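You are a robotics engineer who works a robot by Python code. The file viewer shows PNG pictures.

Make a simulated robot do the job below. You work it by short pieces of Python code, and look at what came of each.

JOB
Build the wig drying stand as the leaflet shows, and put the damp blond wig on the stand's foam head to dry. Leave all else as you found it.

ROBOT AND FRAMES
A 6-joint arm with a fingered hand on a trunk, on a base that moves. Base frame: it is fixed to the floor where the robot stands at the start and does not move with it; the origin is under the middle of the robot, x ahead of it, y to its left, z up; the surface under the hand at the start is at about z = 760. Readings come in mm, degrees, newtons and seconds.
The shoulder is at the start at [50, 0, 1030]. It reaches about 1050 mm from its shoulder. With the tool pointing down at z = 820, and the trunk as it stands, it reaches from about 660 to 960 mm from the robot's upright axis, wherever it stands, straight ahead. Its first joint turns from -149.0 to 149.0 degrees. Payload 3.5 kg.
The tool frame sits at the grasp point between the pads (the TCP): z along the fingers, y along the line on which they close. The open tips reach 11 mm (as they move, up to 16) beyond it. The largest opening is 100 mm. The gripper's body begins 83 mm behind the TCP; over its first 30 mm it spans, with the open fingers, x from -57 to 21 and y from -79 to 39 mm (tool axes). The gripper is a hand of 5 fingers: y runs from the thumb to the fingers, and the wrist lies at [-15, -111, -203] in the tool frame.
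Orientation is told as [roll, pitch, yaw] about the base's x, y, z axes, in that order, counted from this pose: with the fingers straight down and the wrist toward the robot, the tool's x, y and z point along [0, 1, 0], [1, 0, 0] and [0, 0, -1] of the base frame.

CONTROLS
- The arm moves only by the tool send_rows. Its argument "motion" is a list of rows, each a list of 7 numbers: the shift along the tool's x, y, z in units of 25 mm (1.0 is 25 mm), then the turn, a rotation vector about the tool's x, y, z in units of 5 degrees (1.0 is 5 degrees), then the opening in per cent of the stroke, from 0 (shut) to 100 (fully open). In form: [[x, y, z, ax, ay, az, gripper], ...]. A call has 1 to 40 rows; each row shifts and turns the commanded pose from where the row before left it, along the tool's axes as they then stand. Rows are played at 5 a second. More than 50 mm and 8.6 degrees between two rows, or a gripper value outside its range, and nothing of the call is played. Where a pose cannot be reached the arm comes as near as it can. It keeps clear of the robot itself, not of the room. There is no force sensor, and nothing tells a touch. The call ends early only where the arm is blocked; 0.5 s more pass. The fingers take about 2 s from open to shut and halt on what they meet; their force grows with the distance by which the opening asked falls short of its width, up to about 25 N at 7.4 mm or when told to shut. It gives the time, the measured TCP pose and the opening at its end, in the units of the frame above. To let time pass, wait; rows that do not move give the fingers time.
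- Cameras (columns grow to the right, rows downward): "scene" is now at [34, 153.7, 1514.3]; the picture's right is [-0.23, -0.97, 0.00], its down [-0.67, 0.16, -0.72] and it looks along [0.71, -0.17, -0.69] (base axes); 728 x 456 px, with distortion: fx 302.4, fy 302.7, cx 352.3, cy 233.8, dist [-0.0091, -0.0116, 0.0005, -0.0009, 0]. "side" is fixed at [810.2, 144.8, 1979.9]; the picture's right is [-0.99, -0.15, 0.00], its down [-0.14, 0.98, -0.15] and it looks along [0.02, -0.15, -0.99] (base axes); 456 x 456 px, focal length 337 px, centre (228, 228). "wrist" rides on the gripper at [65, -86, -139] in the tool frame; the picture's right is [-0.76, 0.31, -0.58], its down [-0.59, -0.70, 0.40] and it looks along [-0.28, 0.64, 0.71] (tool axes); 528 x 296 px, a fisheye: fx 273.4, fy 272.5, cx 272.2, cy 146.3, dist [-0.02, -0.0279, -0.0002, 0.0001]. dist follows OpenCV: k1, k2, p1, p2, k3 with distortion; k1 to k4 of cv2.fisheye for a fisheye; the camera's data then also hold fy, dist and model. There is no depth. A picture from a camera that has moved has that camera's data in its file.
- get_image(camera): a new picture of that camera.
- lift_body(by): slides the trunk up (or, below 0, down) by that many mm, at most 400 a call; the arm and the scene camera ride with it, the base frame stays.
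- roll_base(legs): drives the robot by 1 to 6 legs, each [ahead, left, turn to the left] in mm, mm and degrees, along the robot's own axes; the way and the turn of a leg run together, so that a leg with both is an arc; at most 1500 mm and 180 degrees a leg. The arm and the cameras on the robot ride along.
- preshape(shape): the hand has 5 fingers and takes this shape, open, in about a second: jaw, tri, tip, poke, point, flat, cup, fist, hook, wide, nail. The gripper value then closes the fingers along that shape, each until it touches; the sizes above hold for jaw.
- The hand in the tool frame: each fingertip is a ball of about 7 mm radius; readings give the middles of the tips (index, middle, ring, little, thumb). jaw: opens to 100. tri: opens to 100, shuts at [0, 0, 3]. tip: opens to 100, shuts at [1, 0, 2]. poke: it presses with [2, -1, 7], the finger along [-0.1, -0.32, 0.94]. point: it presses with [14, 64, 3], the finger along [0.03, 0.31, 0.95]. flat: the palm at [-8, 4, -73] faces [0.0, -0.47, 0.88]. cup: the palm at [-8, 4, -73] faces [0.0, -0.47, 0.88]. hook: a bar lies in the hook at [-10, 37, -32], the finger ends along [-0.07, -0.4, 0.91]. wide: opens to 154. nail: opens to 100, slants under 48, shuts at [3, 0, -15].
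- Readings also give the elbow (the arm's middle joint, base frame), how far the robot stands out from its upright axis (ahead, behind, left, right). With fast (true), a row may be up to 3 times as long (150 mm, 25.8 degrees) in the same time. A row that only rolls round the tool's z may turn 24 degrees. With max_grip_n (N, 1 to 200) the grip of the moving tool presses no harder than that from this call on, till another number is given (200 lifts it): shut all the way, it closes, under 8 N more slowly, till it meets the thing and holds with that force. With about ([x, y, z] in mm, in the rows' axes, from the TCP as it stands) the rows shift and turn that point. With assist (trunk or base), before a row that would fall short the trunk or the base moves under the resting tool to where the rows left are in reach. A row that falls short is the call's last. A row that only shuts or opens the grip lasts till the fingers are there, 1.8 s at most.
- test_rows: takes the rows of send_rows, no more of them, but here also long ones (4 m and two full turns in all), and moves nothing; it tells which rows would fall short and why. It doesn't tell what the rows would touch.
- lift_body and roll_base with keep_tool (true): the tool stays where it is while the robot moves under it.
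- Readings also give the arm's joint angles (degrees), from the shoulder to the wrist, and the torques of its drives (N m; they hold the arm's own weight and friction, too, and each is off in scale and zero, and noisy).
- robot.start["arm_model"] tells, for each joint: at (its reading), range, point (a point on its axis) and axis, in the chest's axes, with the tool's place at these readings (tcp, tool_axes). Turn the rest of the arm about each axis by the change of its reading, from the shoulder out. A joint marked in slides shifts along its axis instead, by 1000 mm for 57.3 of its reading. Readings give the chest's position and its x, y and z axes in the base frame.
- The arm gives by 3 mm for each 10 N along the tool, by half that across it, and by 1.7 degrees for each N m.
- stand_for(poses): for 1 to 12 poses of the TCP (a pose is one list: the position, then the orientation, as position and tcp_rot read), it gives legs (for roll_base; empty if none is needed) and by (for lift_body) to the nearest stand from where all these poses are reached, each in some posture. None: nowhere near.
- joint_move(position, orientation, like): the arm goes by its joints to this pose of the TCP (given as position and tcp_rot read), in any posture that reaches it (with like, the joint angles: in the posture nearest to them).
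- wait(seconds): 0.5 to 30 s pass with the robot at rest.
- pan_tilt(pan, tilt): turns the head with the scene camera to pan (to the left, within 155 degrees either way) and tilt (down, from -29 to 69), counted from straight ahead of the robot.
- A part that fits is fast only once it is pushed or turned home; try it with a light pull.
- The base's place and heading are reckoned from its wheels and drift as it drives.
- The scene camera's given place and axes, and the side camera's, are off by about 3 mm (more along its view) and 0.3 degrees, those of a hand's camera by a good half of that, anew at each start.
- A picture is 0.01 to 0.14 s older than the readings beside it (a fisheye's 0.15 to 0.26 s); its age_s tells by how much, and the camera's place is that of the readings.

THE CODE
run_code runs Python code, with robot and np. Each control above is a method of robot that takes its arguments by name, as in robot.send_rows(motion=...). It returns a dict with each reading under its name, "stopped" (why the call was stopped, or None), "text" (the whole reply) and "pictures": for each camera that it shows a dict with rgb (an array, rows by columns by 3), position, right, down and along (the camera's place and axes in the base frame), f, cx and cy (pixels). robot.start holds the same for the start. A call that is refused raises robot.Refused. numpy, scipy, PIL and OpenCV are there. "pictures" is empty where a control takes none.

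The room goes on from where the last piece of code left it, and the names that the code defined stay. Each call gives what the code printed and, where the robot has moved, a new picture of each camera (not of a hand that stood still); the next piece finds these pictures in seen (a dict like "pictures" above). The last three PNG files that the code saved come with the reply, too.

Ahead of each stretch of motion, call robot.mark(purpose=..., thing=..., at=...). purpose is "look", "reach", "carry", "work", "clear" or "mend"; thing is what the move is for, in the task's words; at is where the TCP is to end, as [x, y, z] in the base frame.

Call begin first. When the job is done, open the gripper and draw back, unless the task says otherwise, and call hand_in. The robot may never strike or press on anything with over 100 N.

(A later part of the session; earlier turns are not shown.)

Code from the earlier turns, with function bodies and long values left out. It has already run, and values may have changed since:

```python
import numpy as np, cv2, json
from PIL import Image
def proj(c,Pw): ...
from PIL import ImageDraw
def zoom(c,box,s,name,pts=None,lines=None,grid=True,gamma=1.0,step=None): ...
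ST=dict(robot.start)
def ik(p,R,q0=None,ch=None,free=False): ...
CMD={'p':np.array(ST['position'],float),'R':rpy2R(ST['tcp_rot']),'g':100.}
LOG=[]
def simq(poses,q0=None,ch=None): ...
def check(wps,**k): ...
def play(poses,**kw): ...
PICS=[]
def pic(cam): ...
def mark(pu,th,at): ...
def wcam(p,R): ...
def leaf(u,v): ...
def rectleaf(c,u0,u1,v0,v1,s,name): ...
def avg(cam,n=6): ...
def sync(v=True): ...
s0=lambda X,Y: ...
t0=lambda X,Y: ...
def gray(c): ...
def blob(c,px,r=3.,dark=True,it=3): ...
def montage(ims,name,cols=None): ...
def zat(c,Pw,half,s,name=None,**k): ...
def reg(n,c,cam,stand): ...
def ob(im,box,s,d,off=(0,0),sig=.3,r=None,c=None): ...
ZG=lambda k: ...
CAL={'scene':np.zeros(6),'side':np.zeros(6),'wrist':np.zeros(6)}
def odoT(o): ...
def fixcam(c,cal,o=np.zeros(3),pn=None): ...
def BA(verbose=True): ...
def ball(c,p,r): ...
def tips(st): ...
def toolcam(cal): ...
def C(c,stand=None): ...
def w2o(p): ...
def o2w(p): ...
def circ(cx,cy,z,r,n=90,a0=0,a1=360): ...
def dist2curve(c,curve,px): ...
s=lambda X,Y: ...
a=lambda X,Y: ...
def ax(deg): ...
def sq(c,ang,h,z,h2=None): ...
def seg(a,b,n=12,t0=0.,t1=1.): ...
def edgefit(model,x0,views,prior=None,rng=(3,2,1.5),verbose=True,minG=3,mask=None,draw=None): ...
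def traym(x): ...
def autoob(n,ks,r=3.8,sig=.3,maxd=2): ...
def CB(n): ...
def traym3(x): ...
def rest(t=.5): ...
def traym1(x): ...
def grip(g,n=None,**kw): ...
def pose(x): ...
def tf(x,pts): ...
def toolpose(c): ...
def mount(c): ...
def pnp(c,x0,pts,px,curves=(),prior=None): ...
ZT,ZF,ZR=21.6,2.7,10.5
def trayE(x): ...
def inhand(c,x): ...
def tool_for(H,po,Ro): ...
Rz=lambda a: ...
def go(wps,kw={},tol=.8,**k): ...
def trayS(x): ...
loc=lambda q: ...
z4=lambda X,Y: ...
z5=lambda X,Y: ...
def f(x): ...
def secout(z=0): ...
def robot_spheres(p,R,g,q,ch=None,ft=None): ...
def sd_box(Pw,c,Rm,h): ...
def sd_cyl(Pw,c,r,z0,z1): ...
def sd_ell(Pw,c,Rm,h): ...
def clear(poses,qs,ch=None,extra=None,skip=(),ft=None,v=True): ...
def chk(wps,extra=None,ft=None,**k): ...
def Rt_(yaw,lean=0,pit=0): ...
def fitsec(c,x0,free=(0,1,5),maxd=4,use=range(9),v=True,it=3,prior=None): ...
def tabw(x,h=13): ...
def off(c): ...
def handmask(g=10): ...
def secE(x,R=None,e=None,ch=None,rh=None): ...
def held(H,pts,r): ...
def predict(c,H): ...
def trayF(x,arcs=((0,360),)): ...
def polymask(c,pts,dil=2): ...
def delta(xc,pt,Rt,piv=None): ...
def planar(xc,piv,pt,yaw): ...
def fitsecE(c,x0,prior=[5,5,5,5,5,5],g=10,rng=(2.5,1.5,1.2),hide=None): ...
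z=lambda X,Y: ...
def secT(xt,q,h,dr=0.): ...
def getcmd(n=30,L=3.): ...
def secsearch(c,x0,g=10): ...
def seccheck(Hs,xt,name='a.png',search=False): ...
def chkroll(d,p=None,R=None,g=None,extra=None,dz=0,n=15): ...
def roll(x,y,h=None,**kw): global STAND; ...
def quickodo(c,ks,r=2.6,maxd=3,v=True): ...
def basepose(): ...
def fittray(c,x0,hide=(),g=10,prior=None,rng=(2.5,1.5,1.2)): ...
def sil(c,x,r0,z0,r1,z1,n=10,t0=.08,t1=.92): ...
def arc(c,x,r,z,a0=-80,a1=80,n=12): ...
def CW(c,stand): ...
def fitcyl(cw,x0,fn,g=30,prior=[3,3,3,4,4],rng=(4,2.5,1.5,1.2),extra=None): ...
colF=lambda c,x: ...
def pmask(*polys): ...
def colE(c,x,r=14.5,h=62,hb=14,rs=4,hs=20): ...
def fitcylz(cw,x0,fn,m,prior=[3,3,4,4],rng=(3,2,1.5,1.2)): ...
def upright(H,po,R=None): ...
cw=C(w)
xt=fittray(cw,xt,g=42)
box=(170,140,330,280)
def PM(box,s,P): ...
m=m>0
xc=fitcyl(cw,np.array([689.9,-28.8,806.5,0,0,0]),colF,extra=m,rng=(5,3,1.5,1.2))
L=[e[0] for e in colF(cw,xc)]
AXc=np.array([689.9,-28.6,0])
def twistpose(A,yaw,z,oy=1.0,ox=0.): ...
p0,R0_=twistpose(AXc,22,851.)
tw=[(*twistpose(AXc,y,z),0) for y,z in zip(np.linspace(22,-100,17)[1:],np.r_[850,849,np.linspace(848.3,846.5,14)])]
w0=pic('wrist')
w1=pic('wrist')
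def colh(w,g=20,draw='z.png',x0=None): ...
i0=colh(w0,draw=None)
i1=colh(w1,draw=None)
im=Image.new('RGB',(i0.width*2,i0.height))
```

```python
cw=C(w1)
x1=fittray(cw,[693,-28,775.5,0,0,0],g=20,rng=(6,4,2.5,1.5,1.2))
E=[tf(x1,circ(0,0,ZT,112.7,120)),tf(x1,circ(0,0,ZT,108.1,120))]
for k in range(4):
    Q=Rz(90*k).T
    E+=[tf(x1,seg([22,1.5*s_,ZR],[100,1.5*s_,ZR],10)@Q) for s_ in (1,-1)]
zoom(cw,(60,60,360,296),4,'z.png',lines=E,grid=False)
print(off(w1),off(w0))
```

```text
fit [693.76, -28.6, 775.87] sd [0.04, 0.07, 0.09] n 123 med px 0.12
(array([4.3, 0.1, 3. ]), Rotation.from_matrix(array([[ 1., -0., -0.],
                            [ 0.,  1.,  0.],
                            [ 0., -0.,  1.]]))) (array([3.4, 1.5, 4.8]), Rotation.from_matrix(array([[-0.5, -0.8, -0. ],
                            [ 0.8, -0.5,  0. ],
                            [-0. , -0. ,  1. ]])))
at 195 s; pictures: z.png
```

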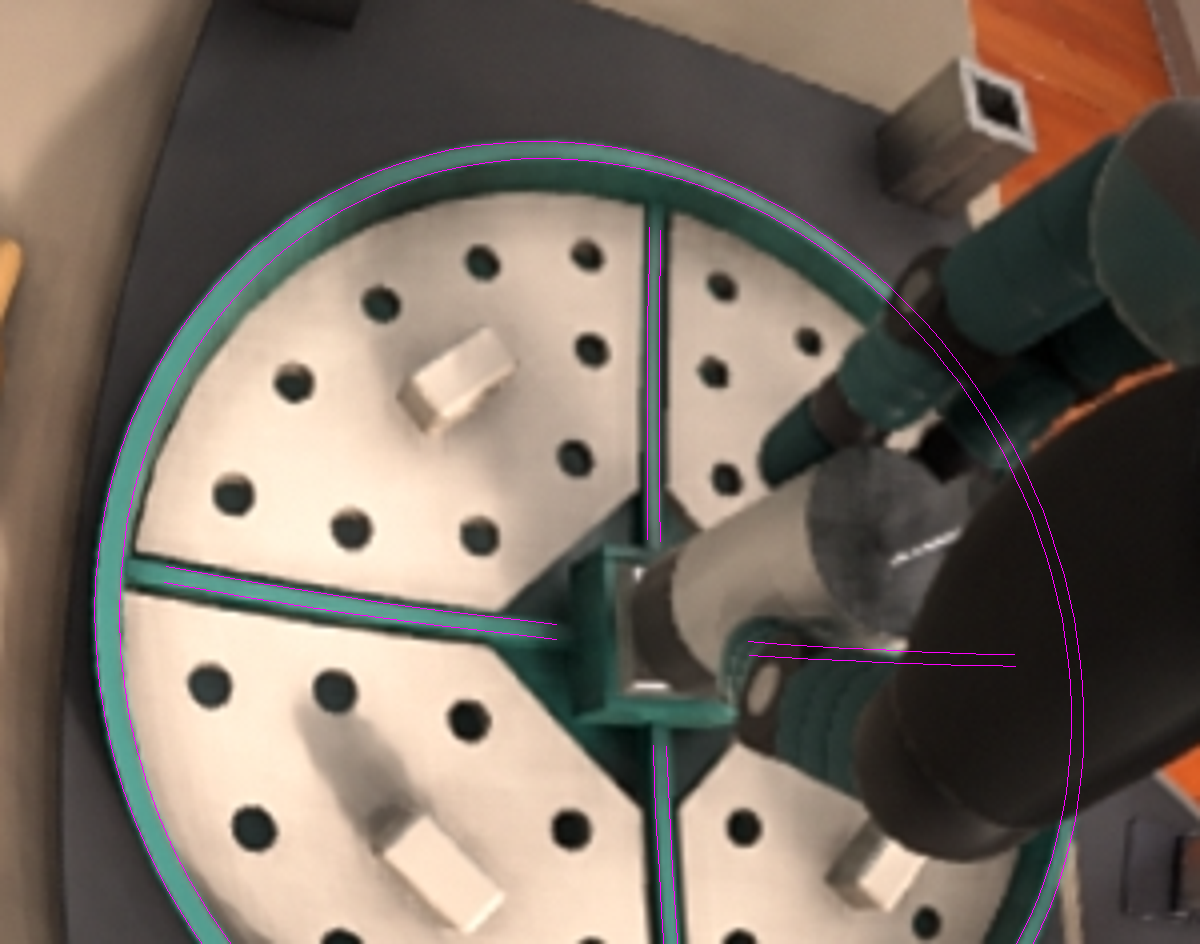

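```python
def colh(w,x0t,g=20,draw='z.png',h0=31):
    cw=C(w);xt_=fittray(cw,x0t,g=g,rng=(6,4,2.5,1.5,1.2))
    q=proj(cw,[xt_[:3]+[0,0,55]])[0];box=(q[0]-70,q[1]-55,q[0]+70,q[1]+65)
    y=edgefit(lambda y:[[(arc(cw,[xt_[0],xt_[1],y[0],0,0,0],14.8,h,-45,45),0) for h in (0,16.6)]],[h0+xt_[2]],[cw],prior=[8],rng=(3,2,1.5))
    x=[xt_[0],xt_[1],y[0],0,0,0];print('h',y[0]-xt_[2])
    return zoom(cw,box,6,draw,lines=[e[0] for e in colF(cw,x)]+[tf(xt_,np.array([[-1,-1,0],[1,-1,0],[1,1,0],[-1,1,0],[-1,-1,0]])*15+[0,0,24.5])],grid=False,gamma=.8)
i0=colh(w0,xt,draw=None);i1=colh(w1,x1,draw=None)
im=Image.new('RGB',(i0.width*2,i0.height));im.paste(i0,(0,0));im.paste(i1,(i0.width,0));im.save('z.png')
```

```text
fit [692.38, -28.37, 776.66] sd [0.05, 0.05, 0.09] n 129 med px 0.10
fit [807.89] sd [0.17] n 23 med px 0.34
h 31.232338641127285
fit [693.76, -28.6, 775.87] sd [0.04, 0.07, 0.09] n 123 med px 0.12
fit [807.06] sd [0.15] n 22 med px 0.21
h 31.18708240734145
at 195 s; pictures: z.png
```

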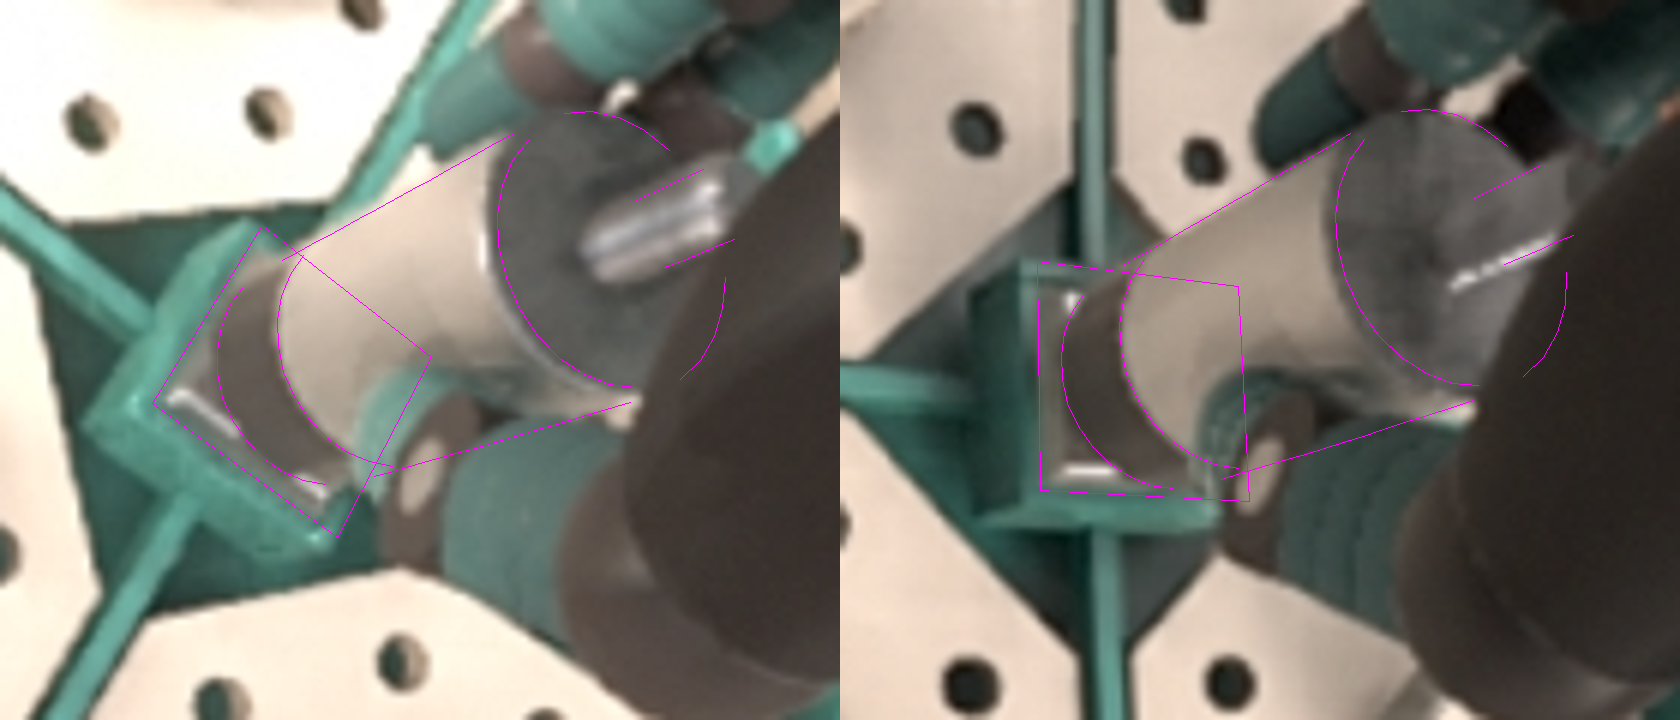

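```python
ims=[]
for i in range(10,62):
    p=PICS[i]
    if p['cam']!='wrist':continue
    cw=fixcam(p,CAL['wrist'])
    bx=p['st']['robot x, y, heading']
    P=np.array([690,-29,803.]) if abs(bx[1]-8.1)<3 else np.array([696,-40,803.])
    d=np.linalg.norm(P-cw['position']);q=proj(cw,[P])[0]
    if d<330 and 30<q[0]<400 and 20<q[1]<280:
        hw=45*273/d
        im=zoom(cw,(q[0]-hw,q[1]-hw,q[0]+hw,q[1]+hw),4,None,grid=False,gamma=.8).resize((330,330),Image.BICUBIC)
        ImageDraw.Draw(im).text((3,3),'%d t%.0f d%.0f'%(i,p['st']['time_s'],d),fill=(255,0,0));ims.append(im)
print(len(ims))
W_=6;im=Image.new('RGB',(330*W_,330*((len(ims)+W_-1)//W_)))
for k,a_ in enumerate(ims):im.paste(a_,(330*(k%W_),330*(k//W_)))
im.save('z.png')
```

```text
20
at 195 s; pictures: z.png
```

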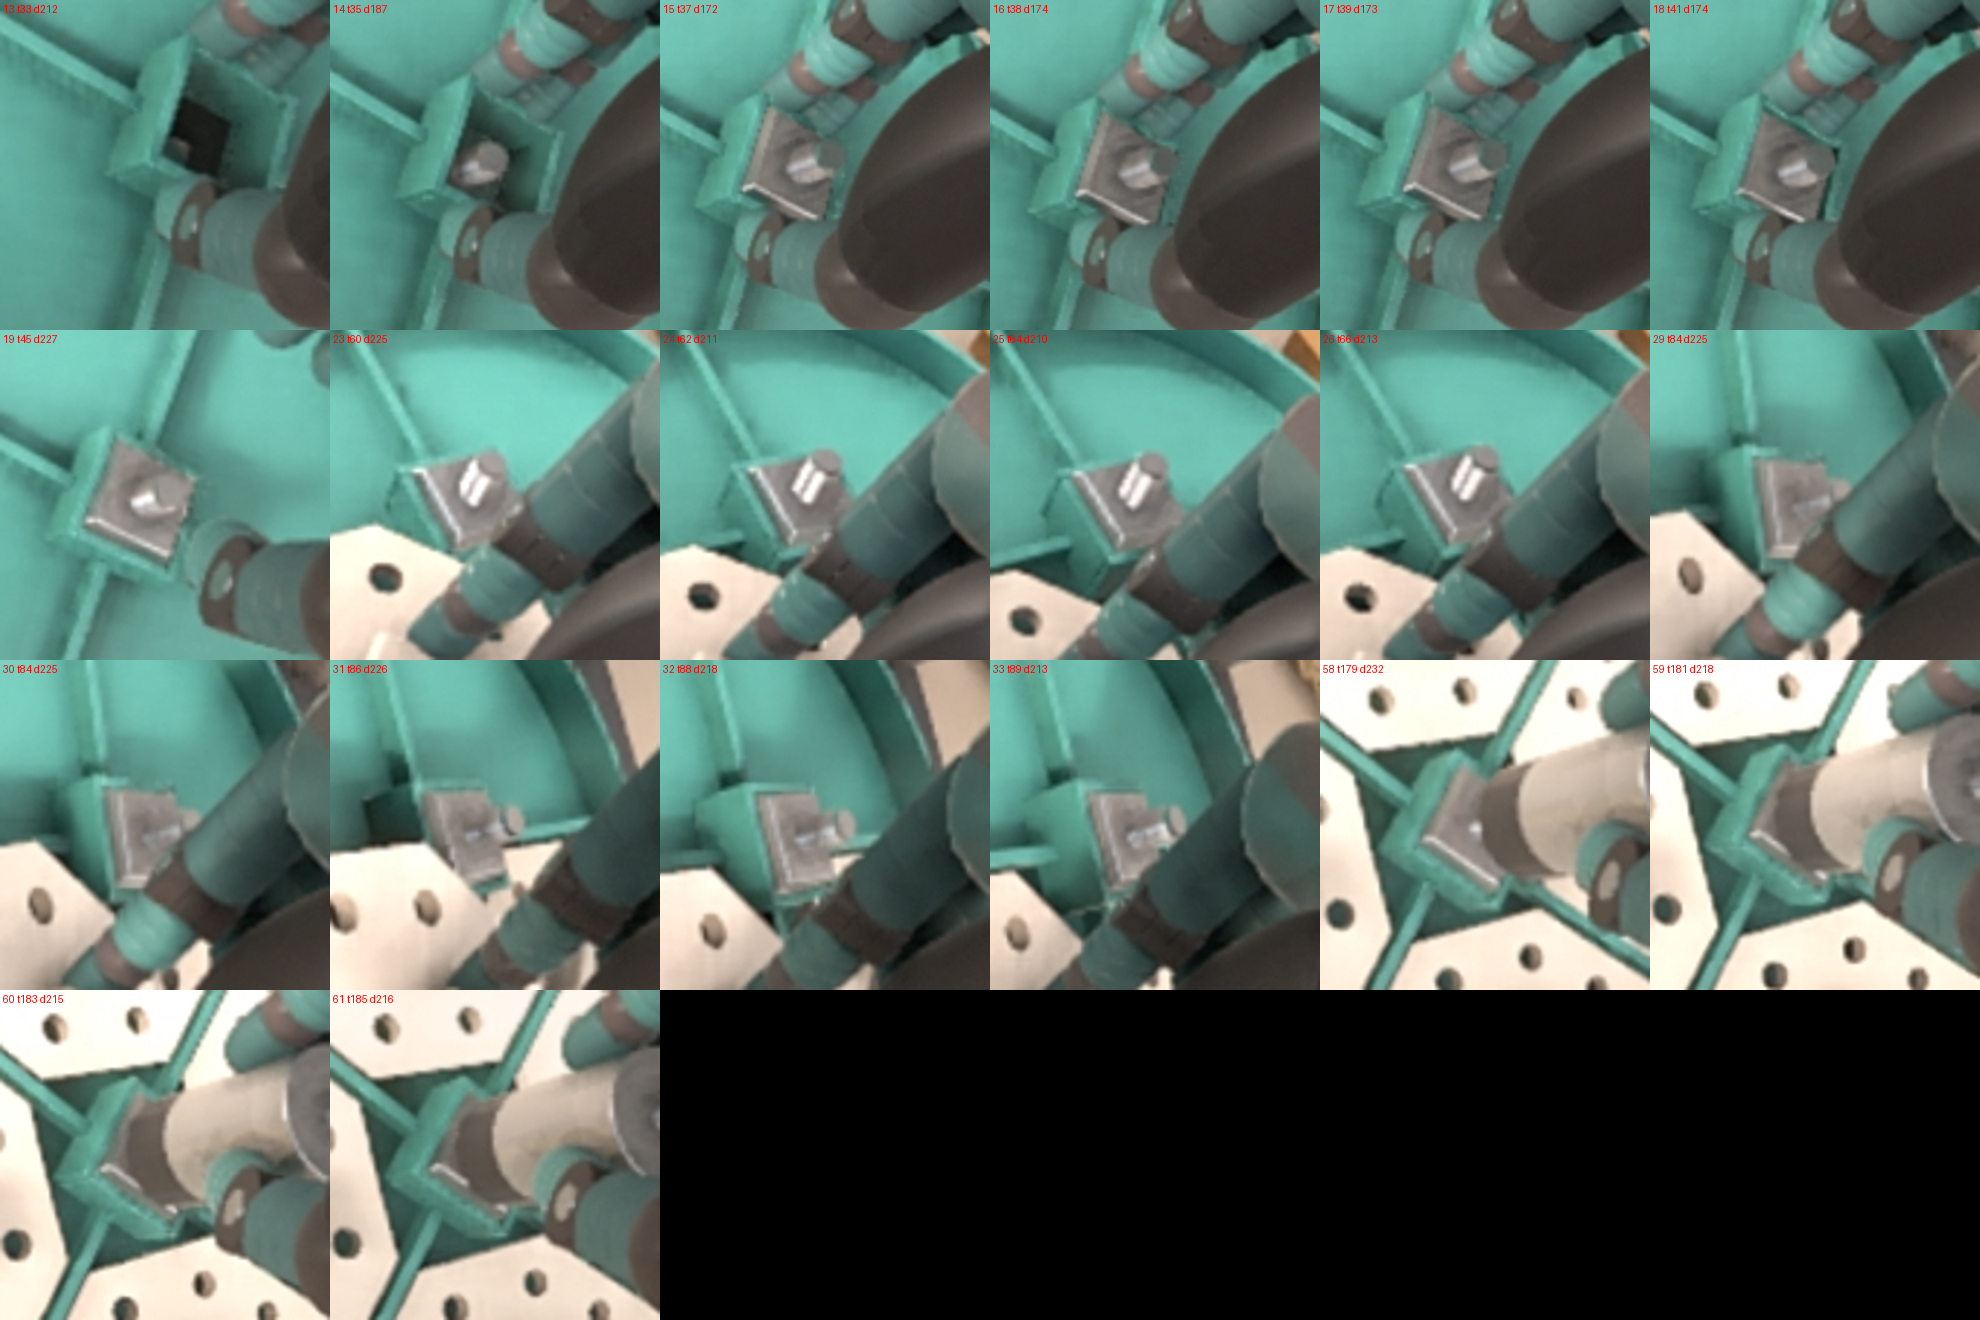

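```python
ims=[]
for i in (19,25,31,32,33,58):
    p=PICS[i];cw=fixcam(p,CAL['wrist']);bx=p['st']['robot x, y, heading']
    print(i,bx,end=' ')
    P=np.array([691,-29,775.5,0,0,0]) if abs(bx[1]-8.1)<3 else np.array([696,-40,775.5,0,0,0])
    x_=fittray(cw,P,g=20,rng=(8,6,4,2.5,1.5,1.2))
    d=np.linalg.norm(x_[:3]+[0,0,28]-cw['position']);q=proj(cw,[x_[:3]+[0,0,28]])[0];hw=32*273/d
    S=np.array([[-1,-1,0],[1,-1,0],[1,1,0],[-1,1,0],[-1,-1,0]])
    L=[tf(x_,S*16.5+[0,0,24.5]),tf(x_,circ(0,0,24.5,4.5,30)),tf(x_,circ(0,0,37.2,4.5,30))]
    im=zoom(cw,(q[0]-hw,q[1]-hw,q[0]+hw,q[1]+hw),8,None,grid=False,gamma=.8,lines=L).resize((600,600),Image.BICUBIC);ims.append(im)
W_=3;im=Image.new('RGB',(600*W_,600*2))
for k,a_ in enumerate(ims):im.paste(a_,(600*(k%W_),600*(k//W_)))
im.save('z.png');print(ZT,ZR)
```

```text
19 [163.8, -426.6, 0.4] fit [695.69, -39.46, 768.18] sd [0.1, 0.07, 0.18] n 91 med px 0.22
25 [163.8, -426.6, 0.4] fit [693.24, -38.14, 771.4] sd [0.09, 0.07, 0.1] n 89 med px 0.24
31 [163.8, -426.6, 0.4] fit [696.76, -39.93, 772.17] sd [0.07, 0.09, 0.12] n 89 med px 0.25
32 [163.8, -426.6, 0.4] fit [698.2, -36.3, 772.85] sd [0.09, 0.11, 0.12] n 82 med px 0.51
33 [163.8, -426.6, 0.4] fit [694.31, -37.12, 778.02] sd [0.09, 0.12, 0.16] n 57 med px 0.42
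58 [-6.0, 8.1, 1.4] fit [690.52, -29.39, 775.03] sd [0.07, 0.05, 0.11] n 139 med px 0.14
21.6 10.5
at 195 s; pictures: z.png
```

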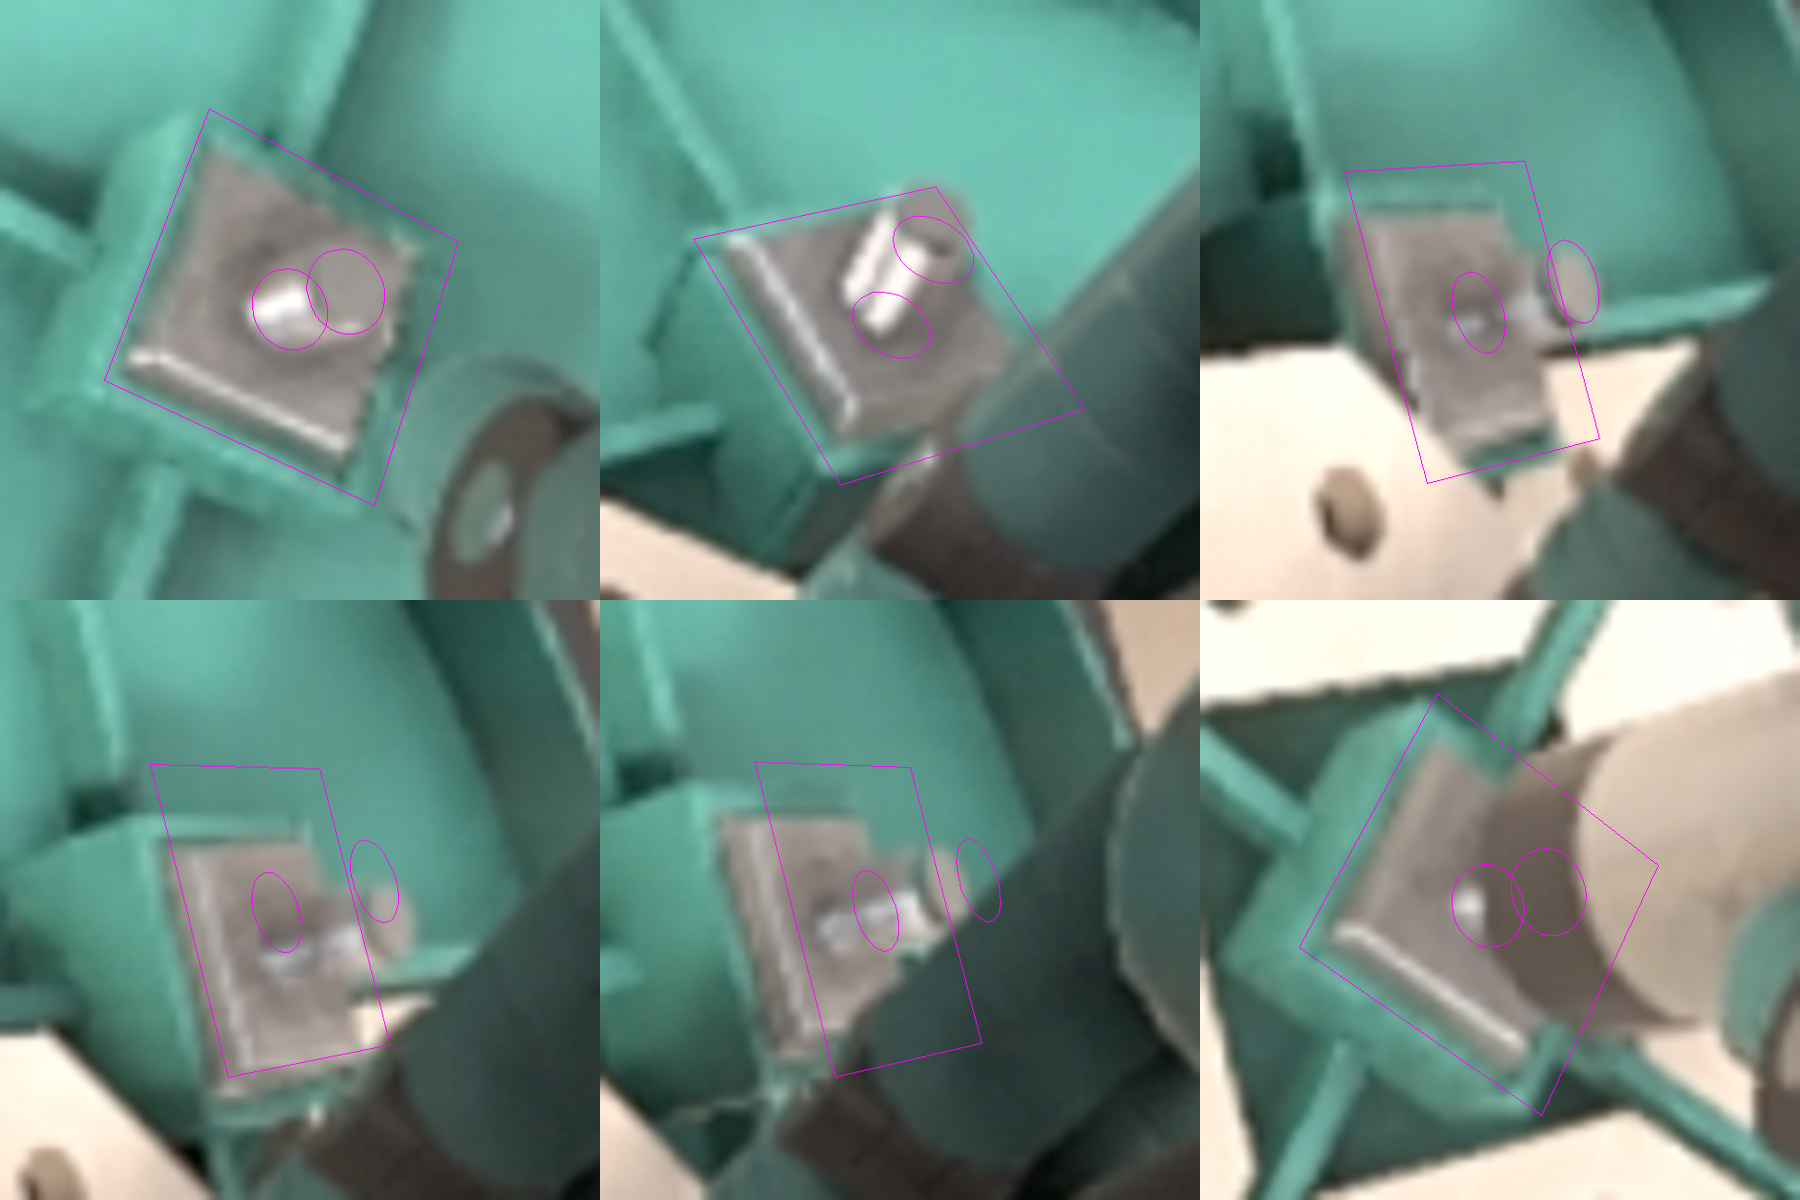

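```python
for L in LOG[-26:-14]:
    print(L['time_s'],L['position'],L['tcp_rot'],L['gripper_width'],L.get('joint torques'))
ims=[]
for i in (55,56,57):
    p=PICS[i];ims.append(Image.fromarray(p['rgb']).resize((1056,592),Image.BICUBIC))
im=Image.new('RGB',(2112,1184))
for k,a_ in enumerate(ims):im.paste(a_,(1056*(k%2),592*(k//2)))
im.save('z.png')
```

```text
164.7 [723.0, 26.9, 798.6] [4.1, -3.4, 63.0] 34.4 [0.4, 17.65, -0.91, -2.14, 0.85, 0.18, -0.05]
166.4 [766.3, -8.0, 868.8] [-0.2, -0.2, 50.1] 31.2 [0.07, 17.71, -0.78, 0.81, 0.73, 0.52, -0.06]
167.3 [766.2, -7.8, 868.5] [-0.2, -0.2, 50.1] 98.8 [0.36, 18.11, -0.89, 0.88, 0.74, 0.4, -0.02]
169.6 [888.0, -111.3, 852.4] [-9.9, -0.1, 17.9] 52.8 [-0.02, 20.13, -0.77, 0.23, 0.2, 0.93, -0.04]
170.1 [887.9, -111.2, 852.4] [-10.0, -0.1, 17.9] 52.3 [0.33, 20.32, -0.82, 0.01, 0.29, 0.82, -0.01]
171.8 [882.7, -111.0, 810.9] [-10.0, -0.1, 17.9] 46.4 [-0.25, 20.0, -0.85, -0.94, 0.23, 0.87, 0.02]
173.3 [883.3, -109.7, 811.1] [-10.0, -0.1, 17.9] 23.6 [0.41, 20.84, -0.83, -1.48, 0.34, 1.0, -0.03]
174.1 [883.4, -109.7, 811.3] [-10.0, -0.1, 17.9] 19.2 [0.42, 21.16, -0.79, -1.59, 0.3, 0.96, -0.03]
175.9 [853.7, -97.2, 898.5] [-10.0, -0.2, 17.9] 19.0 [0.49, 20.07, -0.86, 2.15, 0.36, 0.89, -0.03]
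176.4 [853.9, -97.2, 898.2] [-10.0, -0.1, 17.9] 19.0 [0.29, 20.19, -0.93, 2.17, 0.31, 0.96, -0.02]
178.9 [689.2, -25.5, 874.7] [-7.4, 0.0, 17.9] 19.0 [-0.08, 16.32, -0.83, 1.7, 0.26, 0.88, 0.01]
179.4 [689.5, -25.2, 875.0] [-7.4, 0.1, 17.9] 19.0 [0.28, 15.95, -0.89, 1.66, 0.3, 0.96, -0.01]
at 195 s; pictures: none, as the robot has not moved
```

```python
AXc=np.array([693.4,-27.8,0]);Rc_=Rt_(-100)
pA=twistpose(AXc,-100,850.5,oy=0)[0]
mark('work','steel column',[AXc[0],AXc[1],872])
play([(pA,Rc_,20),(pA,Rc_,36),(pA,Rc_,36),(pA+[0,0,8],Rc_,36),(pA+[0,0,22],Rc_,36),(pA+[0,0,33],Rc_,30),(pA+[0,0,33],Rc_,20),(pA+[0,0,33],Rc_,8),(pA+[0,0,31],Rc_,6)],max_grip_n=25)
rest();w=pic('wrist');print(ST['joint torques'],ST['fingertips']);print(tips(ST))
i1=colh(w,x1,g=10,draw='z.png')
```

```text
t 199.0 stop None pos [695.2 -26.1 883.1] rot [0.3, -0.1, -100.0] w 4.8 | err [1.8 1.7 1.6] [-0.2 -0.3  0. ] q [-5.0, 94.8, 0.0, 10.4, -36.7, -103.3, 100.1] base [-6.0, 8.1, 1.4] chz 1029.8
t 199.5 stop None pos [694.2 -28.3 882.9] rot [0.3, -0.1, -100.0] w 3.3 | err [ 0.8 -0.5  1.4] [-0.2 -0.3  0. ] q [-4.9, 94.9, 0.0, 10.4, -36.7, -103.3, 100.0] base [-6.0, 8.1, 1.4] chz 1029.8
[0.9, 16.71, -0.85, 2.05, -0.71, 0.18, 0.0] [[8.1, 8.4, 1.8], [-9.4, 7.6, 3.9], [-23.1, -18.9, -49.3], [-31.7, -17.6, -57.7], [-0.3, -9.6, 2.0]]
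[[700.7 -38.  881.2]
 [683.6 -34.2 879. ]
 [674.5  -5.5 932. ]
 [665.8  -5.3 940.4]
 [695.6 -18.8 880.9]]
fit [692.81, -29.22, 776.02] sd [0.04, 0.07, 0.11] n 131 med px 0.12
fit [806.42] sd [0.21] n 23 med px 0.24
h 30.397725388628714
at 199 s; pictures: scene, wrist, side, z.png
```

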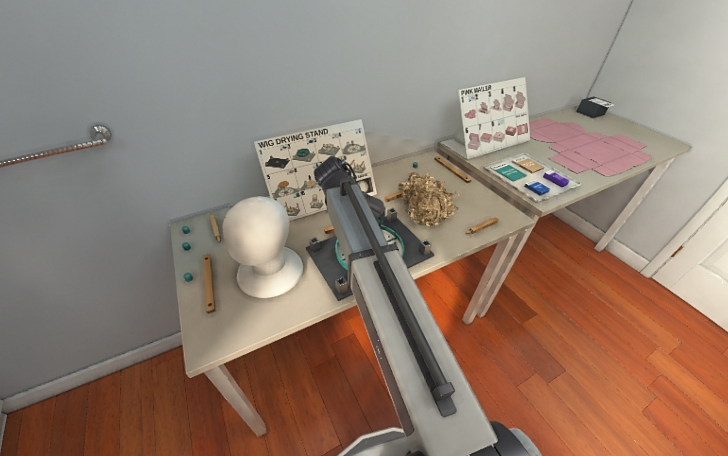

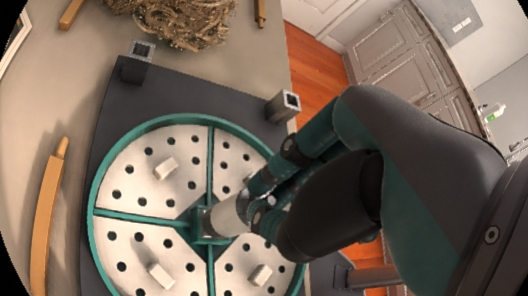

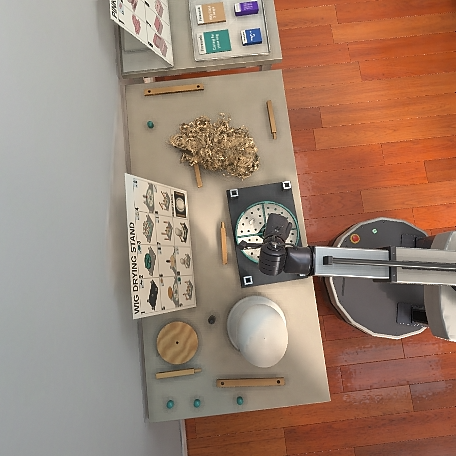

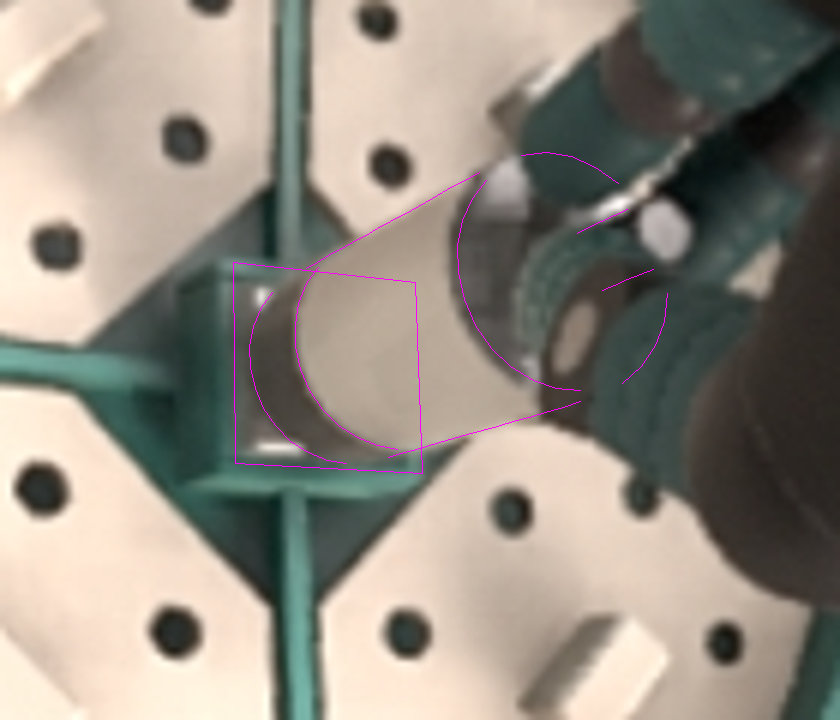

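```python
pB=CMD['p'].copy()
def atz(p,z): return np.array([p[0],p[1],z])
play([(atz(pB,z),Rc_,6) for z in (878,875,872,869,866,863)])
print(ST['joint torques'],ST['fingertips'])
rest();w=pic('wrist');print(ST['joint torques'],ST['fingertips'])
i1=colh(w,x1,g=10,draw='z.png',h0=30 if ST['position'][2]>872 else 25)
```

```text
t 201.2 stop None pos [693.8 -28.1 874.9] rot [0.6, -0.2, -99.9] w 5.3 | err [ 0.4 -0.3 11.9] [-0.3 -0.6  0.1] q [-5.0, 93.9, 0.0, 10.3, -36.6, -102.5, 100.9] base [-6.0, 8.1, 1.4] chz 1030.9
[2.27, 0.88, -0.81, -1.05, 1.57, 0.02, -0.21] [[7.8, 6.5, 1.8], [-9.6, 2.9, 1.8], [-23.2, -20.4, -51.4], [-32.5, -16.6, -60.3], [3.5, -4.3, -1.0]]
t 201.7 stop None pos [694.1 -28.2 874.8] rot [0.7, -0.2, -100.0] w 6.8 | err [ 0.7 -0.4 11.8] [-0.3 -0.7  0. ] q [-5.0, 93.9, 0.0, 10.3, -36.6, -102.4, 101.0] base [-5.9, 8.1, 1.4] chz 1030.7
[2.4, 0.37, -0.91, -1.8, 1.57, 0.0, -0.28] [[7.9, 6.8, 2.7], [-10.2, 2.3, 1.1], [-22.5, -18.0, -45.7], [-31.6, -17.8, -54.1], [3.5, -4.3, -1.0]]
fit [693.91, -27.51, 775.52] sd [0.04, 0.07, 0.1] n 131 med px 0.12
fit [806.13] sd [0.18] n 23 med px 0.17
h 30.605068705290023
at 202 s; pictures: scene, wrist, side, z.png
```

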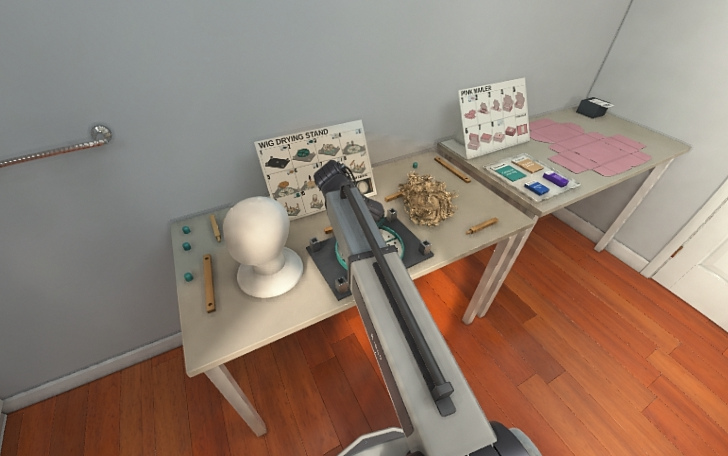

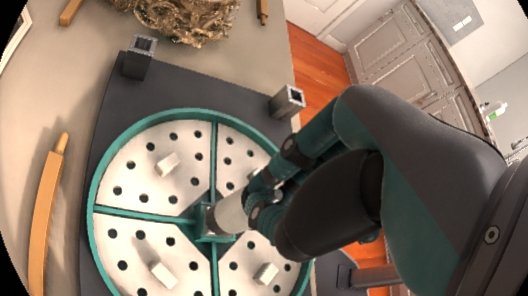

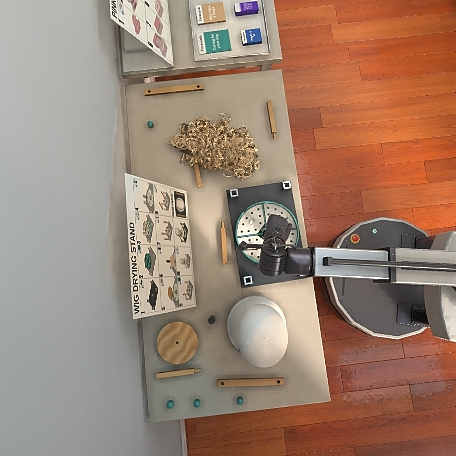

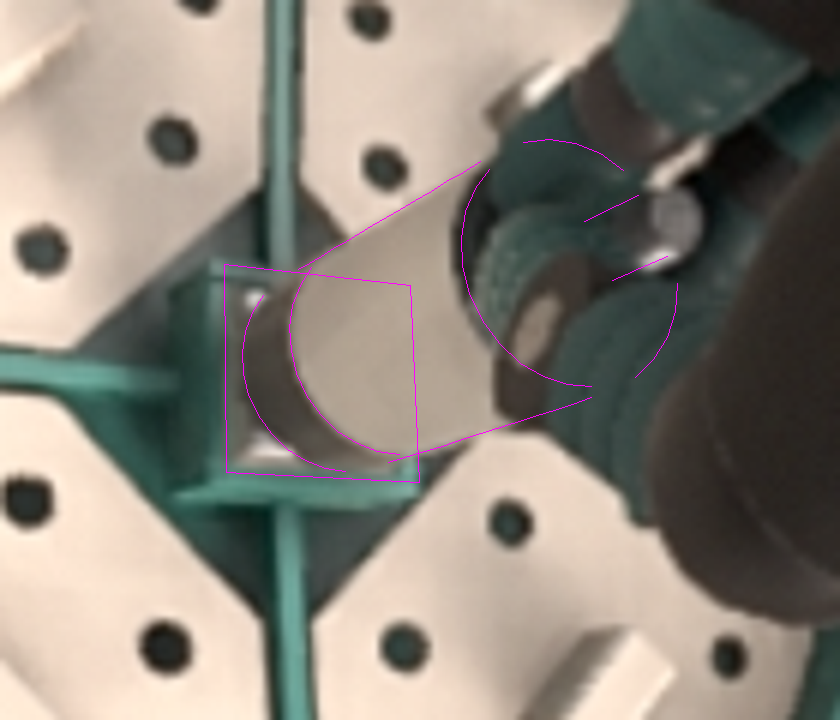

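```python
play([(atz(pB,z),Rc_,6) for z in (860,857,854,852)])
print(ST['joint torques'],ST['fingertips'])
rest();w=pic('wrist');print(ST['joint torques'],ST['fingertips'])
i1=colh(w,x1,g=10,draw='z.png',h0=30 if ST['position'][2]>871 else 25)
```

```text
t 203.1 stop stopped in row 4: the arm was blocked; the commanded pose is now the measured one pos [693.1 -26.9 875.2] rot [1.2, -0.5, -100.0] w 3.3 | err [-0.3  0.9 23.2] [-0.7 -1.1  0. ] q [-5.2, 94.1, 0.0, 10.1, -37.0, -102.3, 101.2] base [-6.0, 8.1, 1.4] chz 1028.4
time_s: 203.1
position: [693.1, -26.9, 875.2]
tcp_rot: [1.2, -0.5, -100.0]
gripper_width: 3.3
shape: tri
fingertips: [[7.3, 5.7, 2.2], [-9.0, 2.7, 1.9], [-22.7, -19.0, -56.2], [-31.7, -17.4, -61.7], [4.2, -6.1, 0.4]]
joint angles: [-5.2, 94.1, 0.0, 10.1, -37.0, -102.3, 101.2]
joint torques: [3.03, 13.93, -0.78, 3.1, -1.04, 0.78, 0.09]
elbow: [596.7, 73.9, 1072.2]
joints allow a turn about the tool's z of: [20.0, -170.0]
trunk travel left (down, up): [-525.0, 185.0]
robot x, y, heading: [-6.0, 8.1, 1.4]
stands out: [800.0, 311.0, 310.0, 310.0]
chest position: [-6.8, 15.2, 1028.4]
chest axes: [[
[3.03, 13.93, -0.78, 3.1, -1.04, 0.78, 0.09] [[7.3, 5.7, 2.2], [-9.0, 2.7, 1.9], [-22.7, -19.0, -56.2], [-31.7, -17.4, -61.7], [4.2, -6.1, 0.4]]
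t 203.6 stop None pos [693.  -26.  877.2] rot [1.2, -0.4, -100.0] w 1.3 | err [-0.1  0.9  2. ] [ 0.1 -0.  -0. ] q [-5.2, 94.1, 0.0, 10.1, -36.9, -102.3, 101.3] base [-6.0, 8.1, 1.4] chz 1029.2
[2.66, 13.42, -0.88, 3.0, -0.81, 0.78, 0.05] [[7.3, 5.7, 2.2], [-9.0, 2.7, 1.9], [-22.1, -18.8, -53.0], [-31.5, -16.8, -61.0], [4.6, -4.4, 0.8]]
fit [693.26, -27.23, 775.8] sd [0.05, 0.08, 0.11] n 129 med px 0.14
fit [806.36] sd [0.17] n 23 med px 0.15
h 30.557127238535145
at 204 s; pictures: scene, wrist, side, z.png
```

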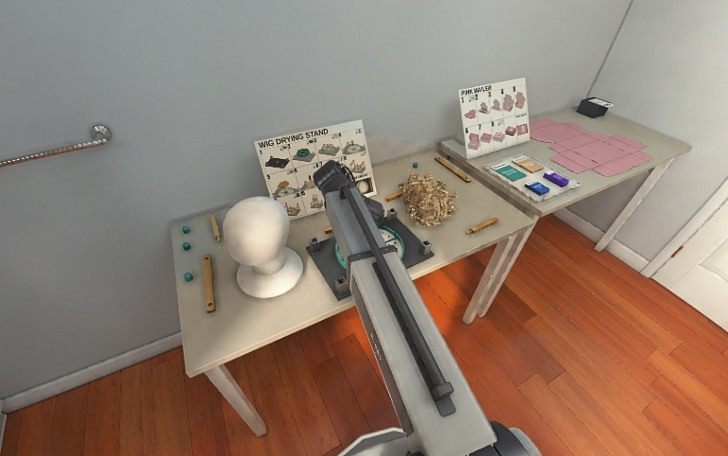

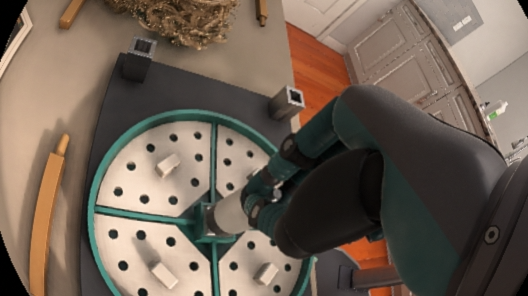

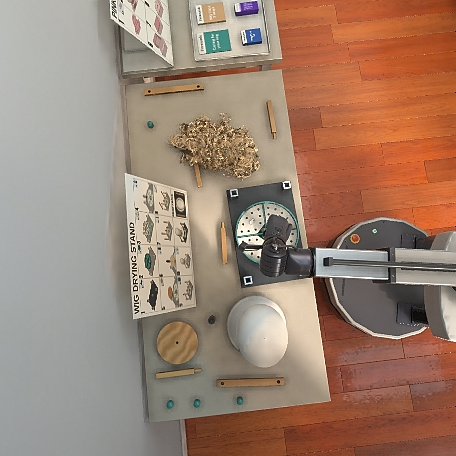

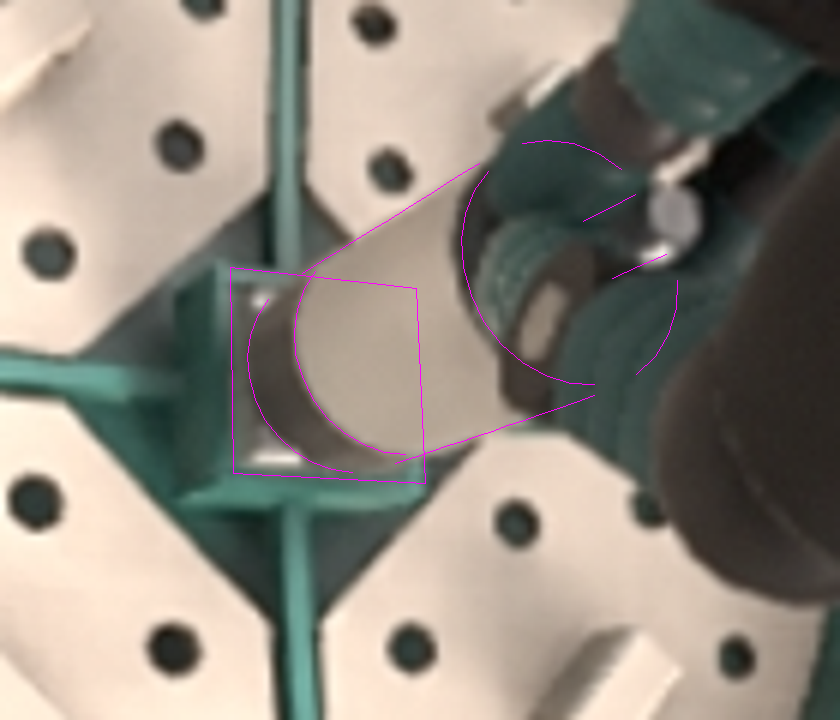

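```python
sync()
A0=692.1-28.9j;E0=-1.4+1.0j
def axy(yaw): v=A0+E0*np.exp(1j*np.radians(yaw));return np.array([v.real,v.imag,0])
def tp(yaw,z): return twistpose(axy(yaw),yaw,z,oy=-.5)
def back(y0,y1,z0,z1,g=46,n=None,step=20):
    n=n or int(np.ceil(abs(y1-y0)/step))
    return [(*tp(y,z),g) for y,z in zip(np.linspace(y0,y1,n+1)[1:],np.linspace(z0,z1,n+1)[1:])]
for y in (115,120,125,130,-112,-116,-120):
    p,R=tp(y,850);q,e=ik(p,R);print(y,q,e)
```

```text
cmd [694.3 -28.  872.7] [   0.9   -0.5 -100. ] shift [ 1.2 -1.1 -2.5] meas-cmd [-1.3  2.   4.5] [ 0.  -0.3 -0. ]
115 [  22.3   88.1    0.    12.1   21.4 -115.   172. ] 317.12303756679955
120 [  20.7   88.6    0.    12.3   19.1 -115.   172. ] 296.7215012015841
125 [  19.2   89.1    0.    12.5   16.8 -115.   172. ] 276.25893779746576
130 [  17.7   89.5    0.    12.7   14.7 -115.   172. ] 255.7794322423111
-112 [  -4.5   91.9    0.    11.5  -34.1 -107.9  111.6] 5.356717825680143e-13
-116 [  -4.3   91.9    0.    12.   -33.1 -109.9  114.9] 1.8023294843731003e-12
-120 [  -4.    91.9    0.    12.4  -32.1 -111.9  118.3] 2.444408094538548e-13
at 204 s; pictures: scene, wrist, side
```

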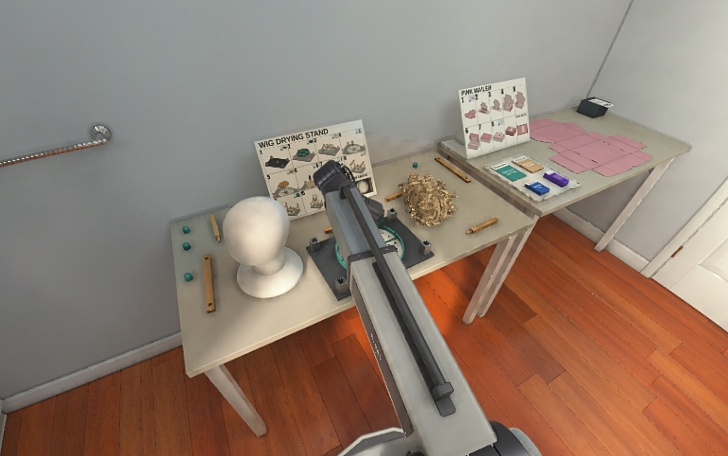

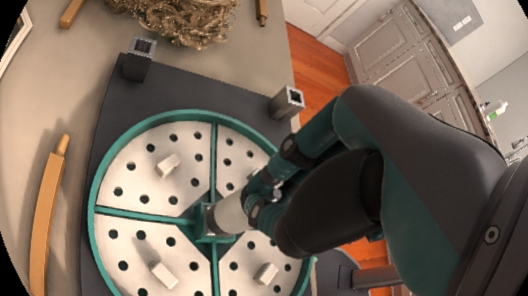

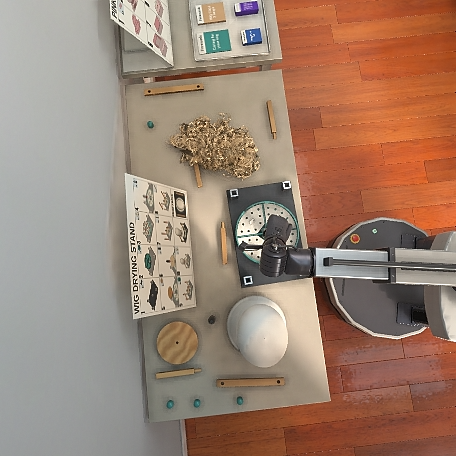

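```python
ps=back(-100,128,880,850,g=55,step=12)
qs,e=simq(ps);print(np.c_[np.linspace(-100,128,len(ps)+1)[1:],qs,e].round(1));clear(ps,qs,skip=('stud',))
```

```text
[[ -88.    -5.2   94.6    0.     9.   -37.2  -96.3   90.6    0. ]
 [ -76.    -4.8   94.7    0.     7.6  -36.6  -89.    80.8    0. ]
 [ -64.    -4.    94.7    0.     6.3  -34.7  -81.5   70.3    0. ]
 [ -52.    -2.6   94.7    0.     5.2  -31.2  -74.3   58.9    0. ]
 [ -40.    -0.8   94.7    0.     4.3  -25.8  -67.7   46.1    0. ]
 [ -28.     1.4   94.6    0.     3.6  -18.5  -62.2   31.7    0. ]
 [ -16.     3.8   94.5    0.     3.3   -9.4  -58.6   15.6    0. ]
 [  -4.     6.4   94.3    0.     3.3    0.8  -57.4   -1.4    0. ]
 [   8.     8.8   94.1    0.     3.7   10.9  -58.6  -18.4    0. ]
 [  20.    11.    93.9    0.     4.4   19.7  -62.2  -34.1    0. ]
 [  32.    12.7   93.6    0.     5.3   26.7  -67.4  -48.2    0. ]
 [  44.    14.    93.3    0.     6.4   31.6  -73.6  -60.6    0. ]
 [  56.    14.8   93.     0.     7.7   34.9  -80.4  -71.7    0. ]
 [  68.    15.    92.8    0.     9.1   36.6  -87.4  -81.8    0. ]
 [  80.    14.9   92.6    0.    10.4   37.   -94.3  -91.4    0. ]
 [  92.    14.3   92.3    0.    11.7   36.2 -100.9 -100.8    0. ]
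 [ 104.    13.4   92.1    0.    12.9   34.4 -107.2 -110.2    0. ]
 [ 116.    12.2   92.     0.    14.    31.4 -112.9 -119.9    0. ]
 [ 128.    10.6   91.6    0.    14.3   27.2 -115.  -130.2   16.2]]
clear {}
at 204 s; pictures: none, as the robot has not moved
```

```python
mark('work','steel column',tp(117,850)[0])
ys=np.r_[-100,-97,-91,np.linspace(-82,108,17),114,117]
zs=np.interp(np.arange(len(ys)),[0,2,6,14,30],[879,882,882,850,850])
gs=np.interp(np.arange(len(ys)),[0,4,16,len(ys)-1],[14,56,56,42])
ps=[(*tp(y,z),g) for y,z,g in zip(ys,zs,gs)]
play(ps,fast=True)
rest();wa=pic('wrist');print(ST['joint torques'],ST['fingertips'])
i1=colh(wa,[692,-29,775.7,0,0,0],g=42,draw='z.png',h0=30.5)
```

```text
t 207.7 stop None pos [690.6 -29.8 851.2] rot [-0.1, 0.0, 76.8] w 57.0 | err [-1.5  1.2  1.2] [  0.   -0.1 -40.2] q [15.0, 92.1, 0.0, 10.0, 37.1, -92.0, -89.4] base [-6.0, 8.1, 1.4] chz 1030.0
t 208.2 stop None pos [690.6 -29.9 851.1] rot [0.0, 0.0, 76.7] w 56.1 | err [-1.5  1.1  1.1] [  0.    0.  -40.3] q [15.0, 92.1, 0.0, 10.0, 37.1, -92.0, -89.3] base [-6.0, 8.1, 1.4] chz 1030.0
[0.32, 17.35, -0.91, 0.31, 0.8, 0.09, 0.0] [[8.0, 34.9, 4.3], [-8.4, 34.0, 3.5], [-24.4, -17.0, -40.8], [-32.3, -15.9, -49.2], [-0.2, -33.9, 2.7]]
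fit [690.14, -29.93, 777.59] sd [0.04, 0.07, 0.1] n 125 med px 0.14
fit [808.59] sd [0.13] n 24 med px 0.15
h 30.997211988992035
at 208 s; pictures: scene, wrist, side, z.png
```

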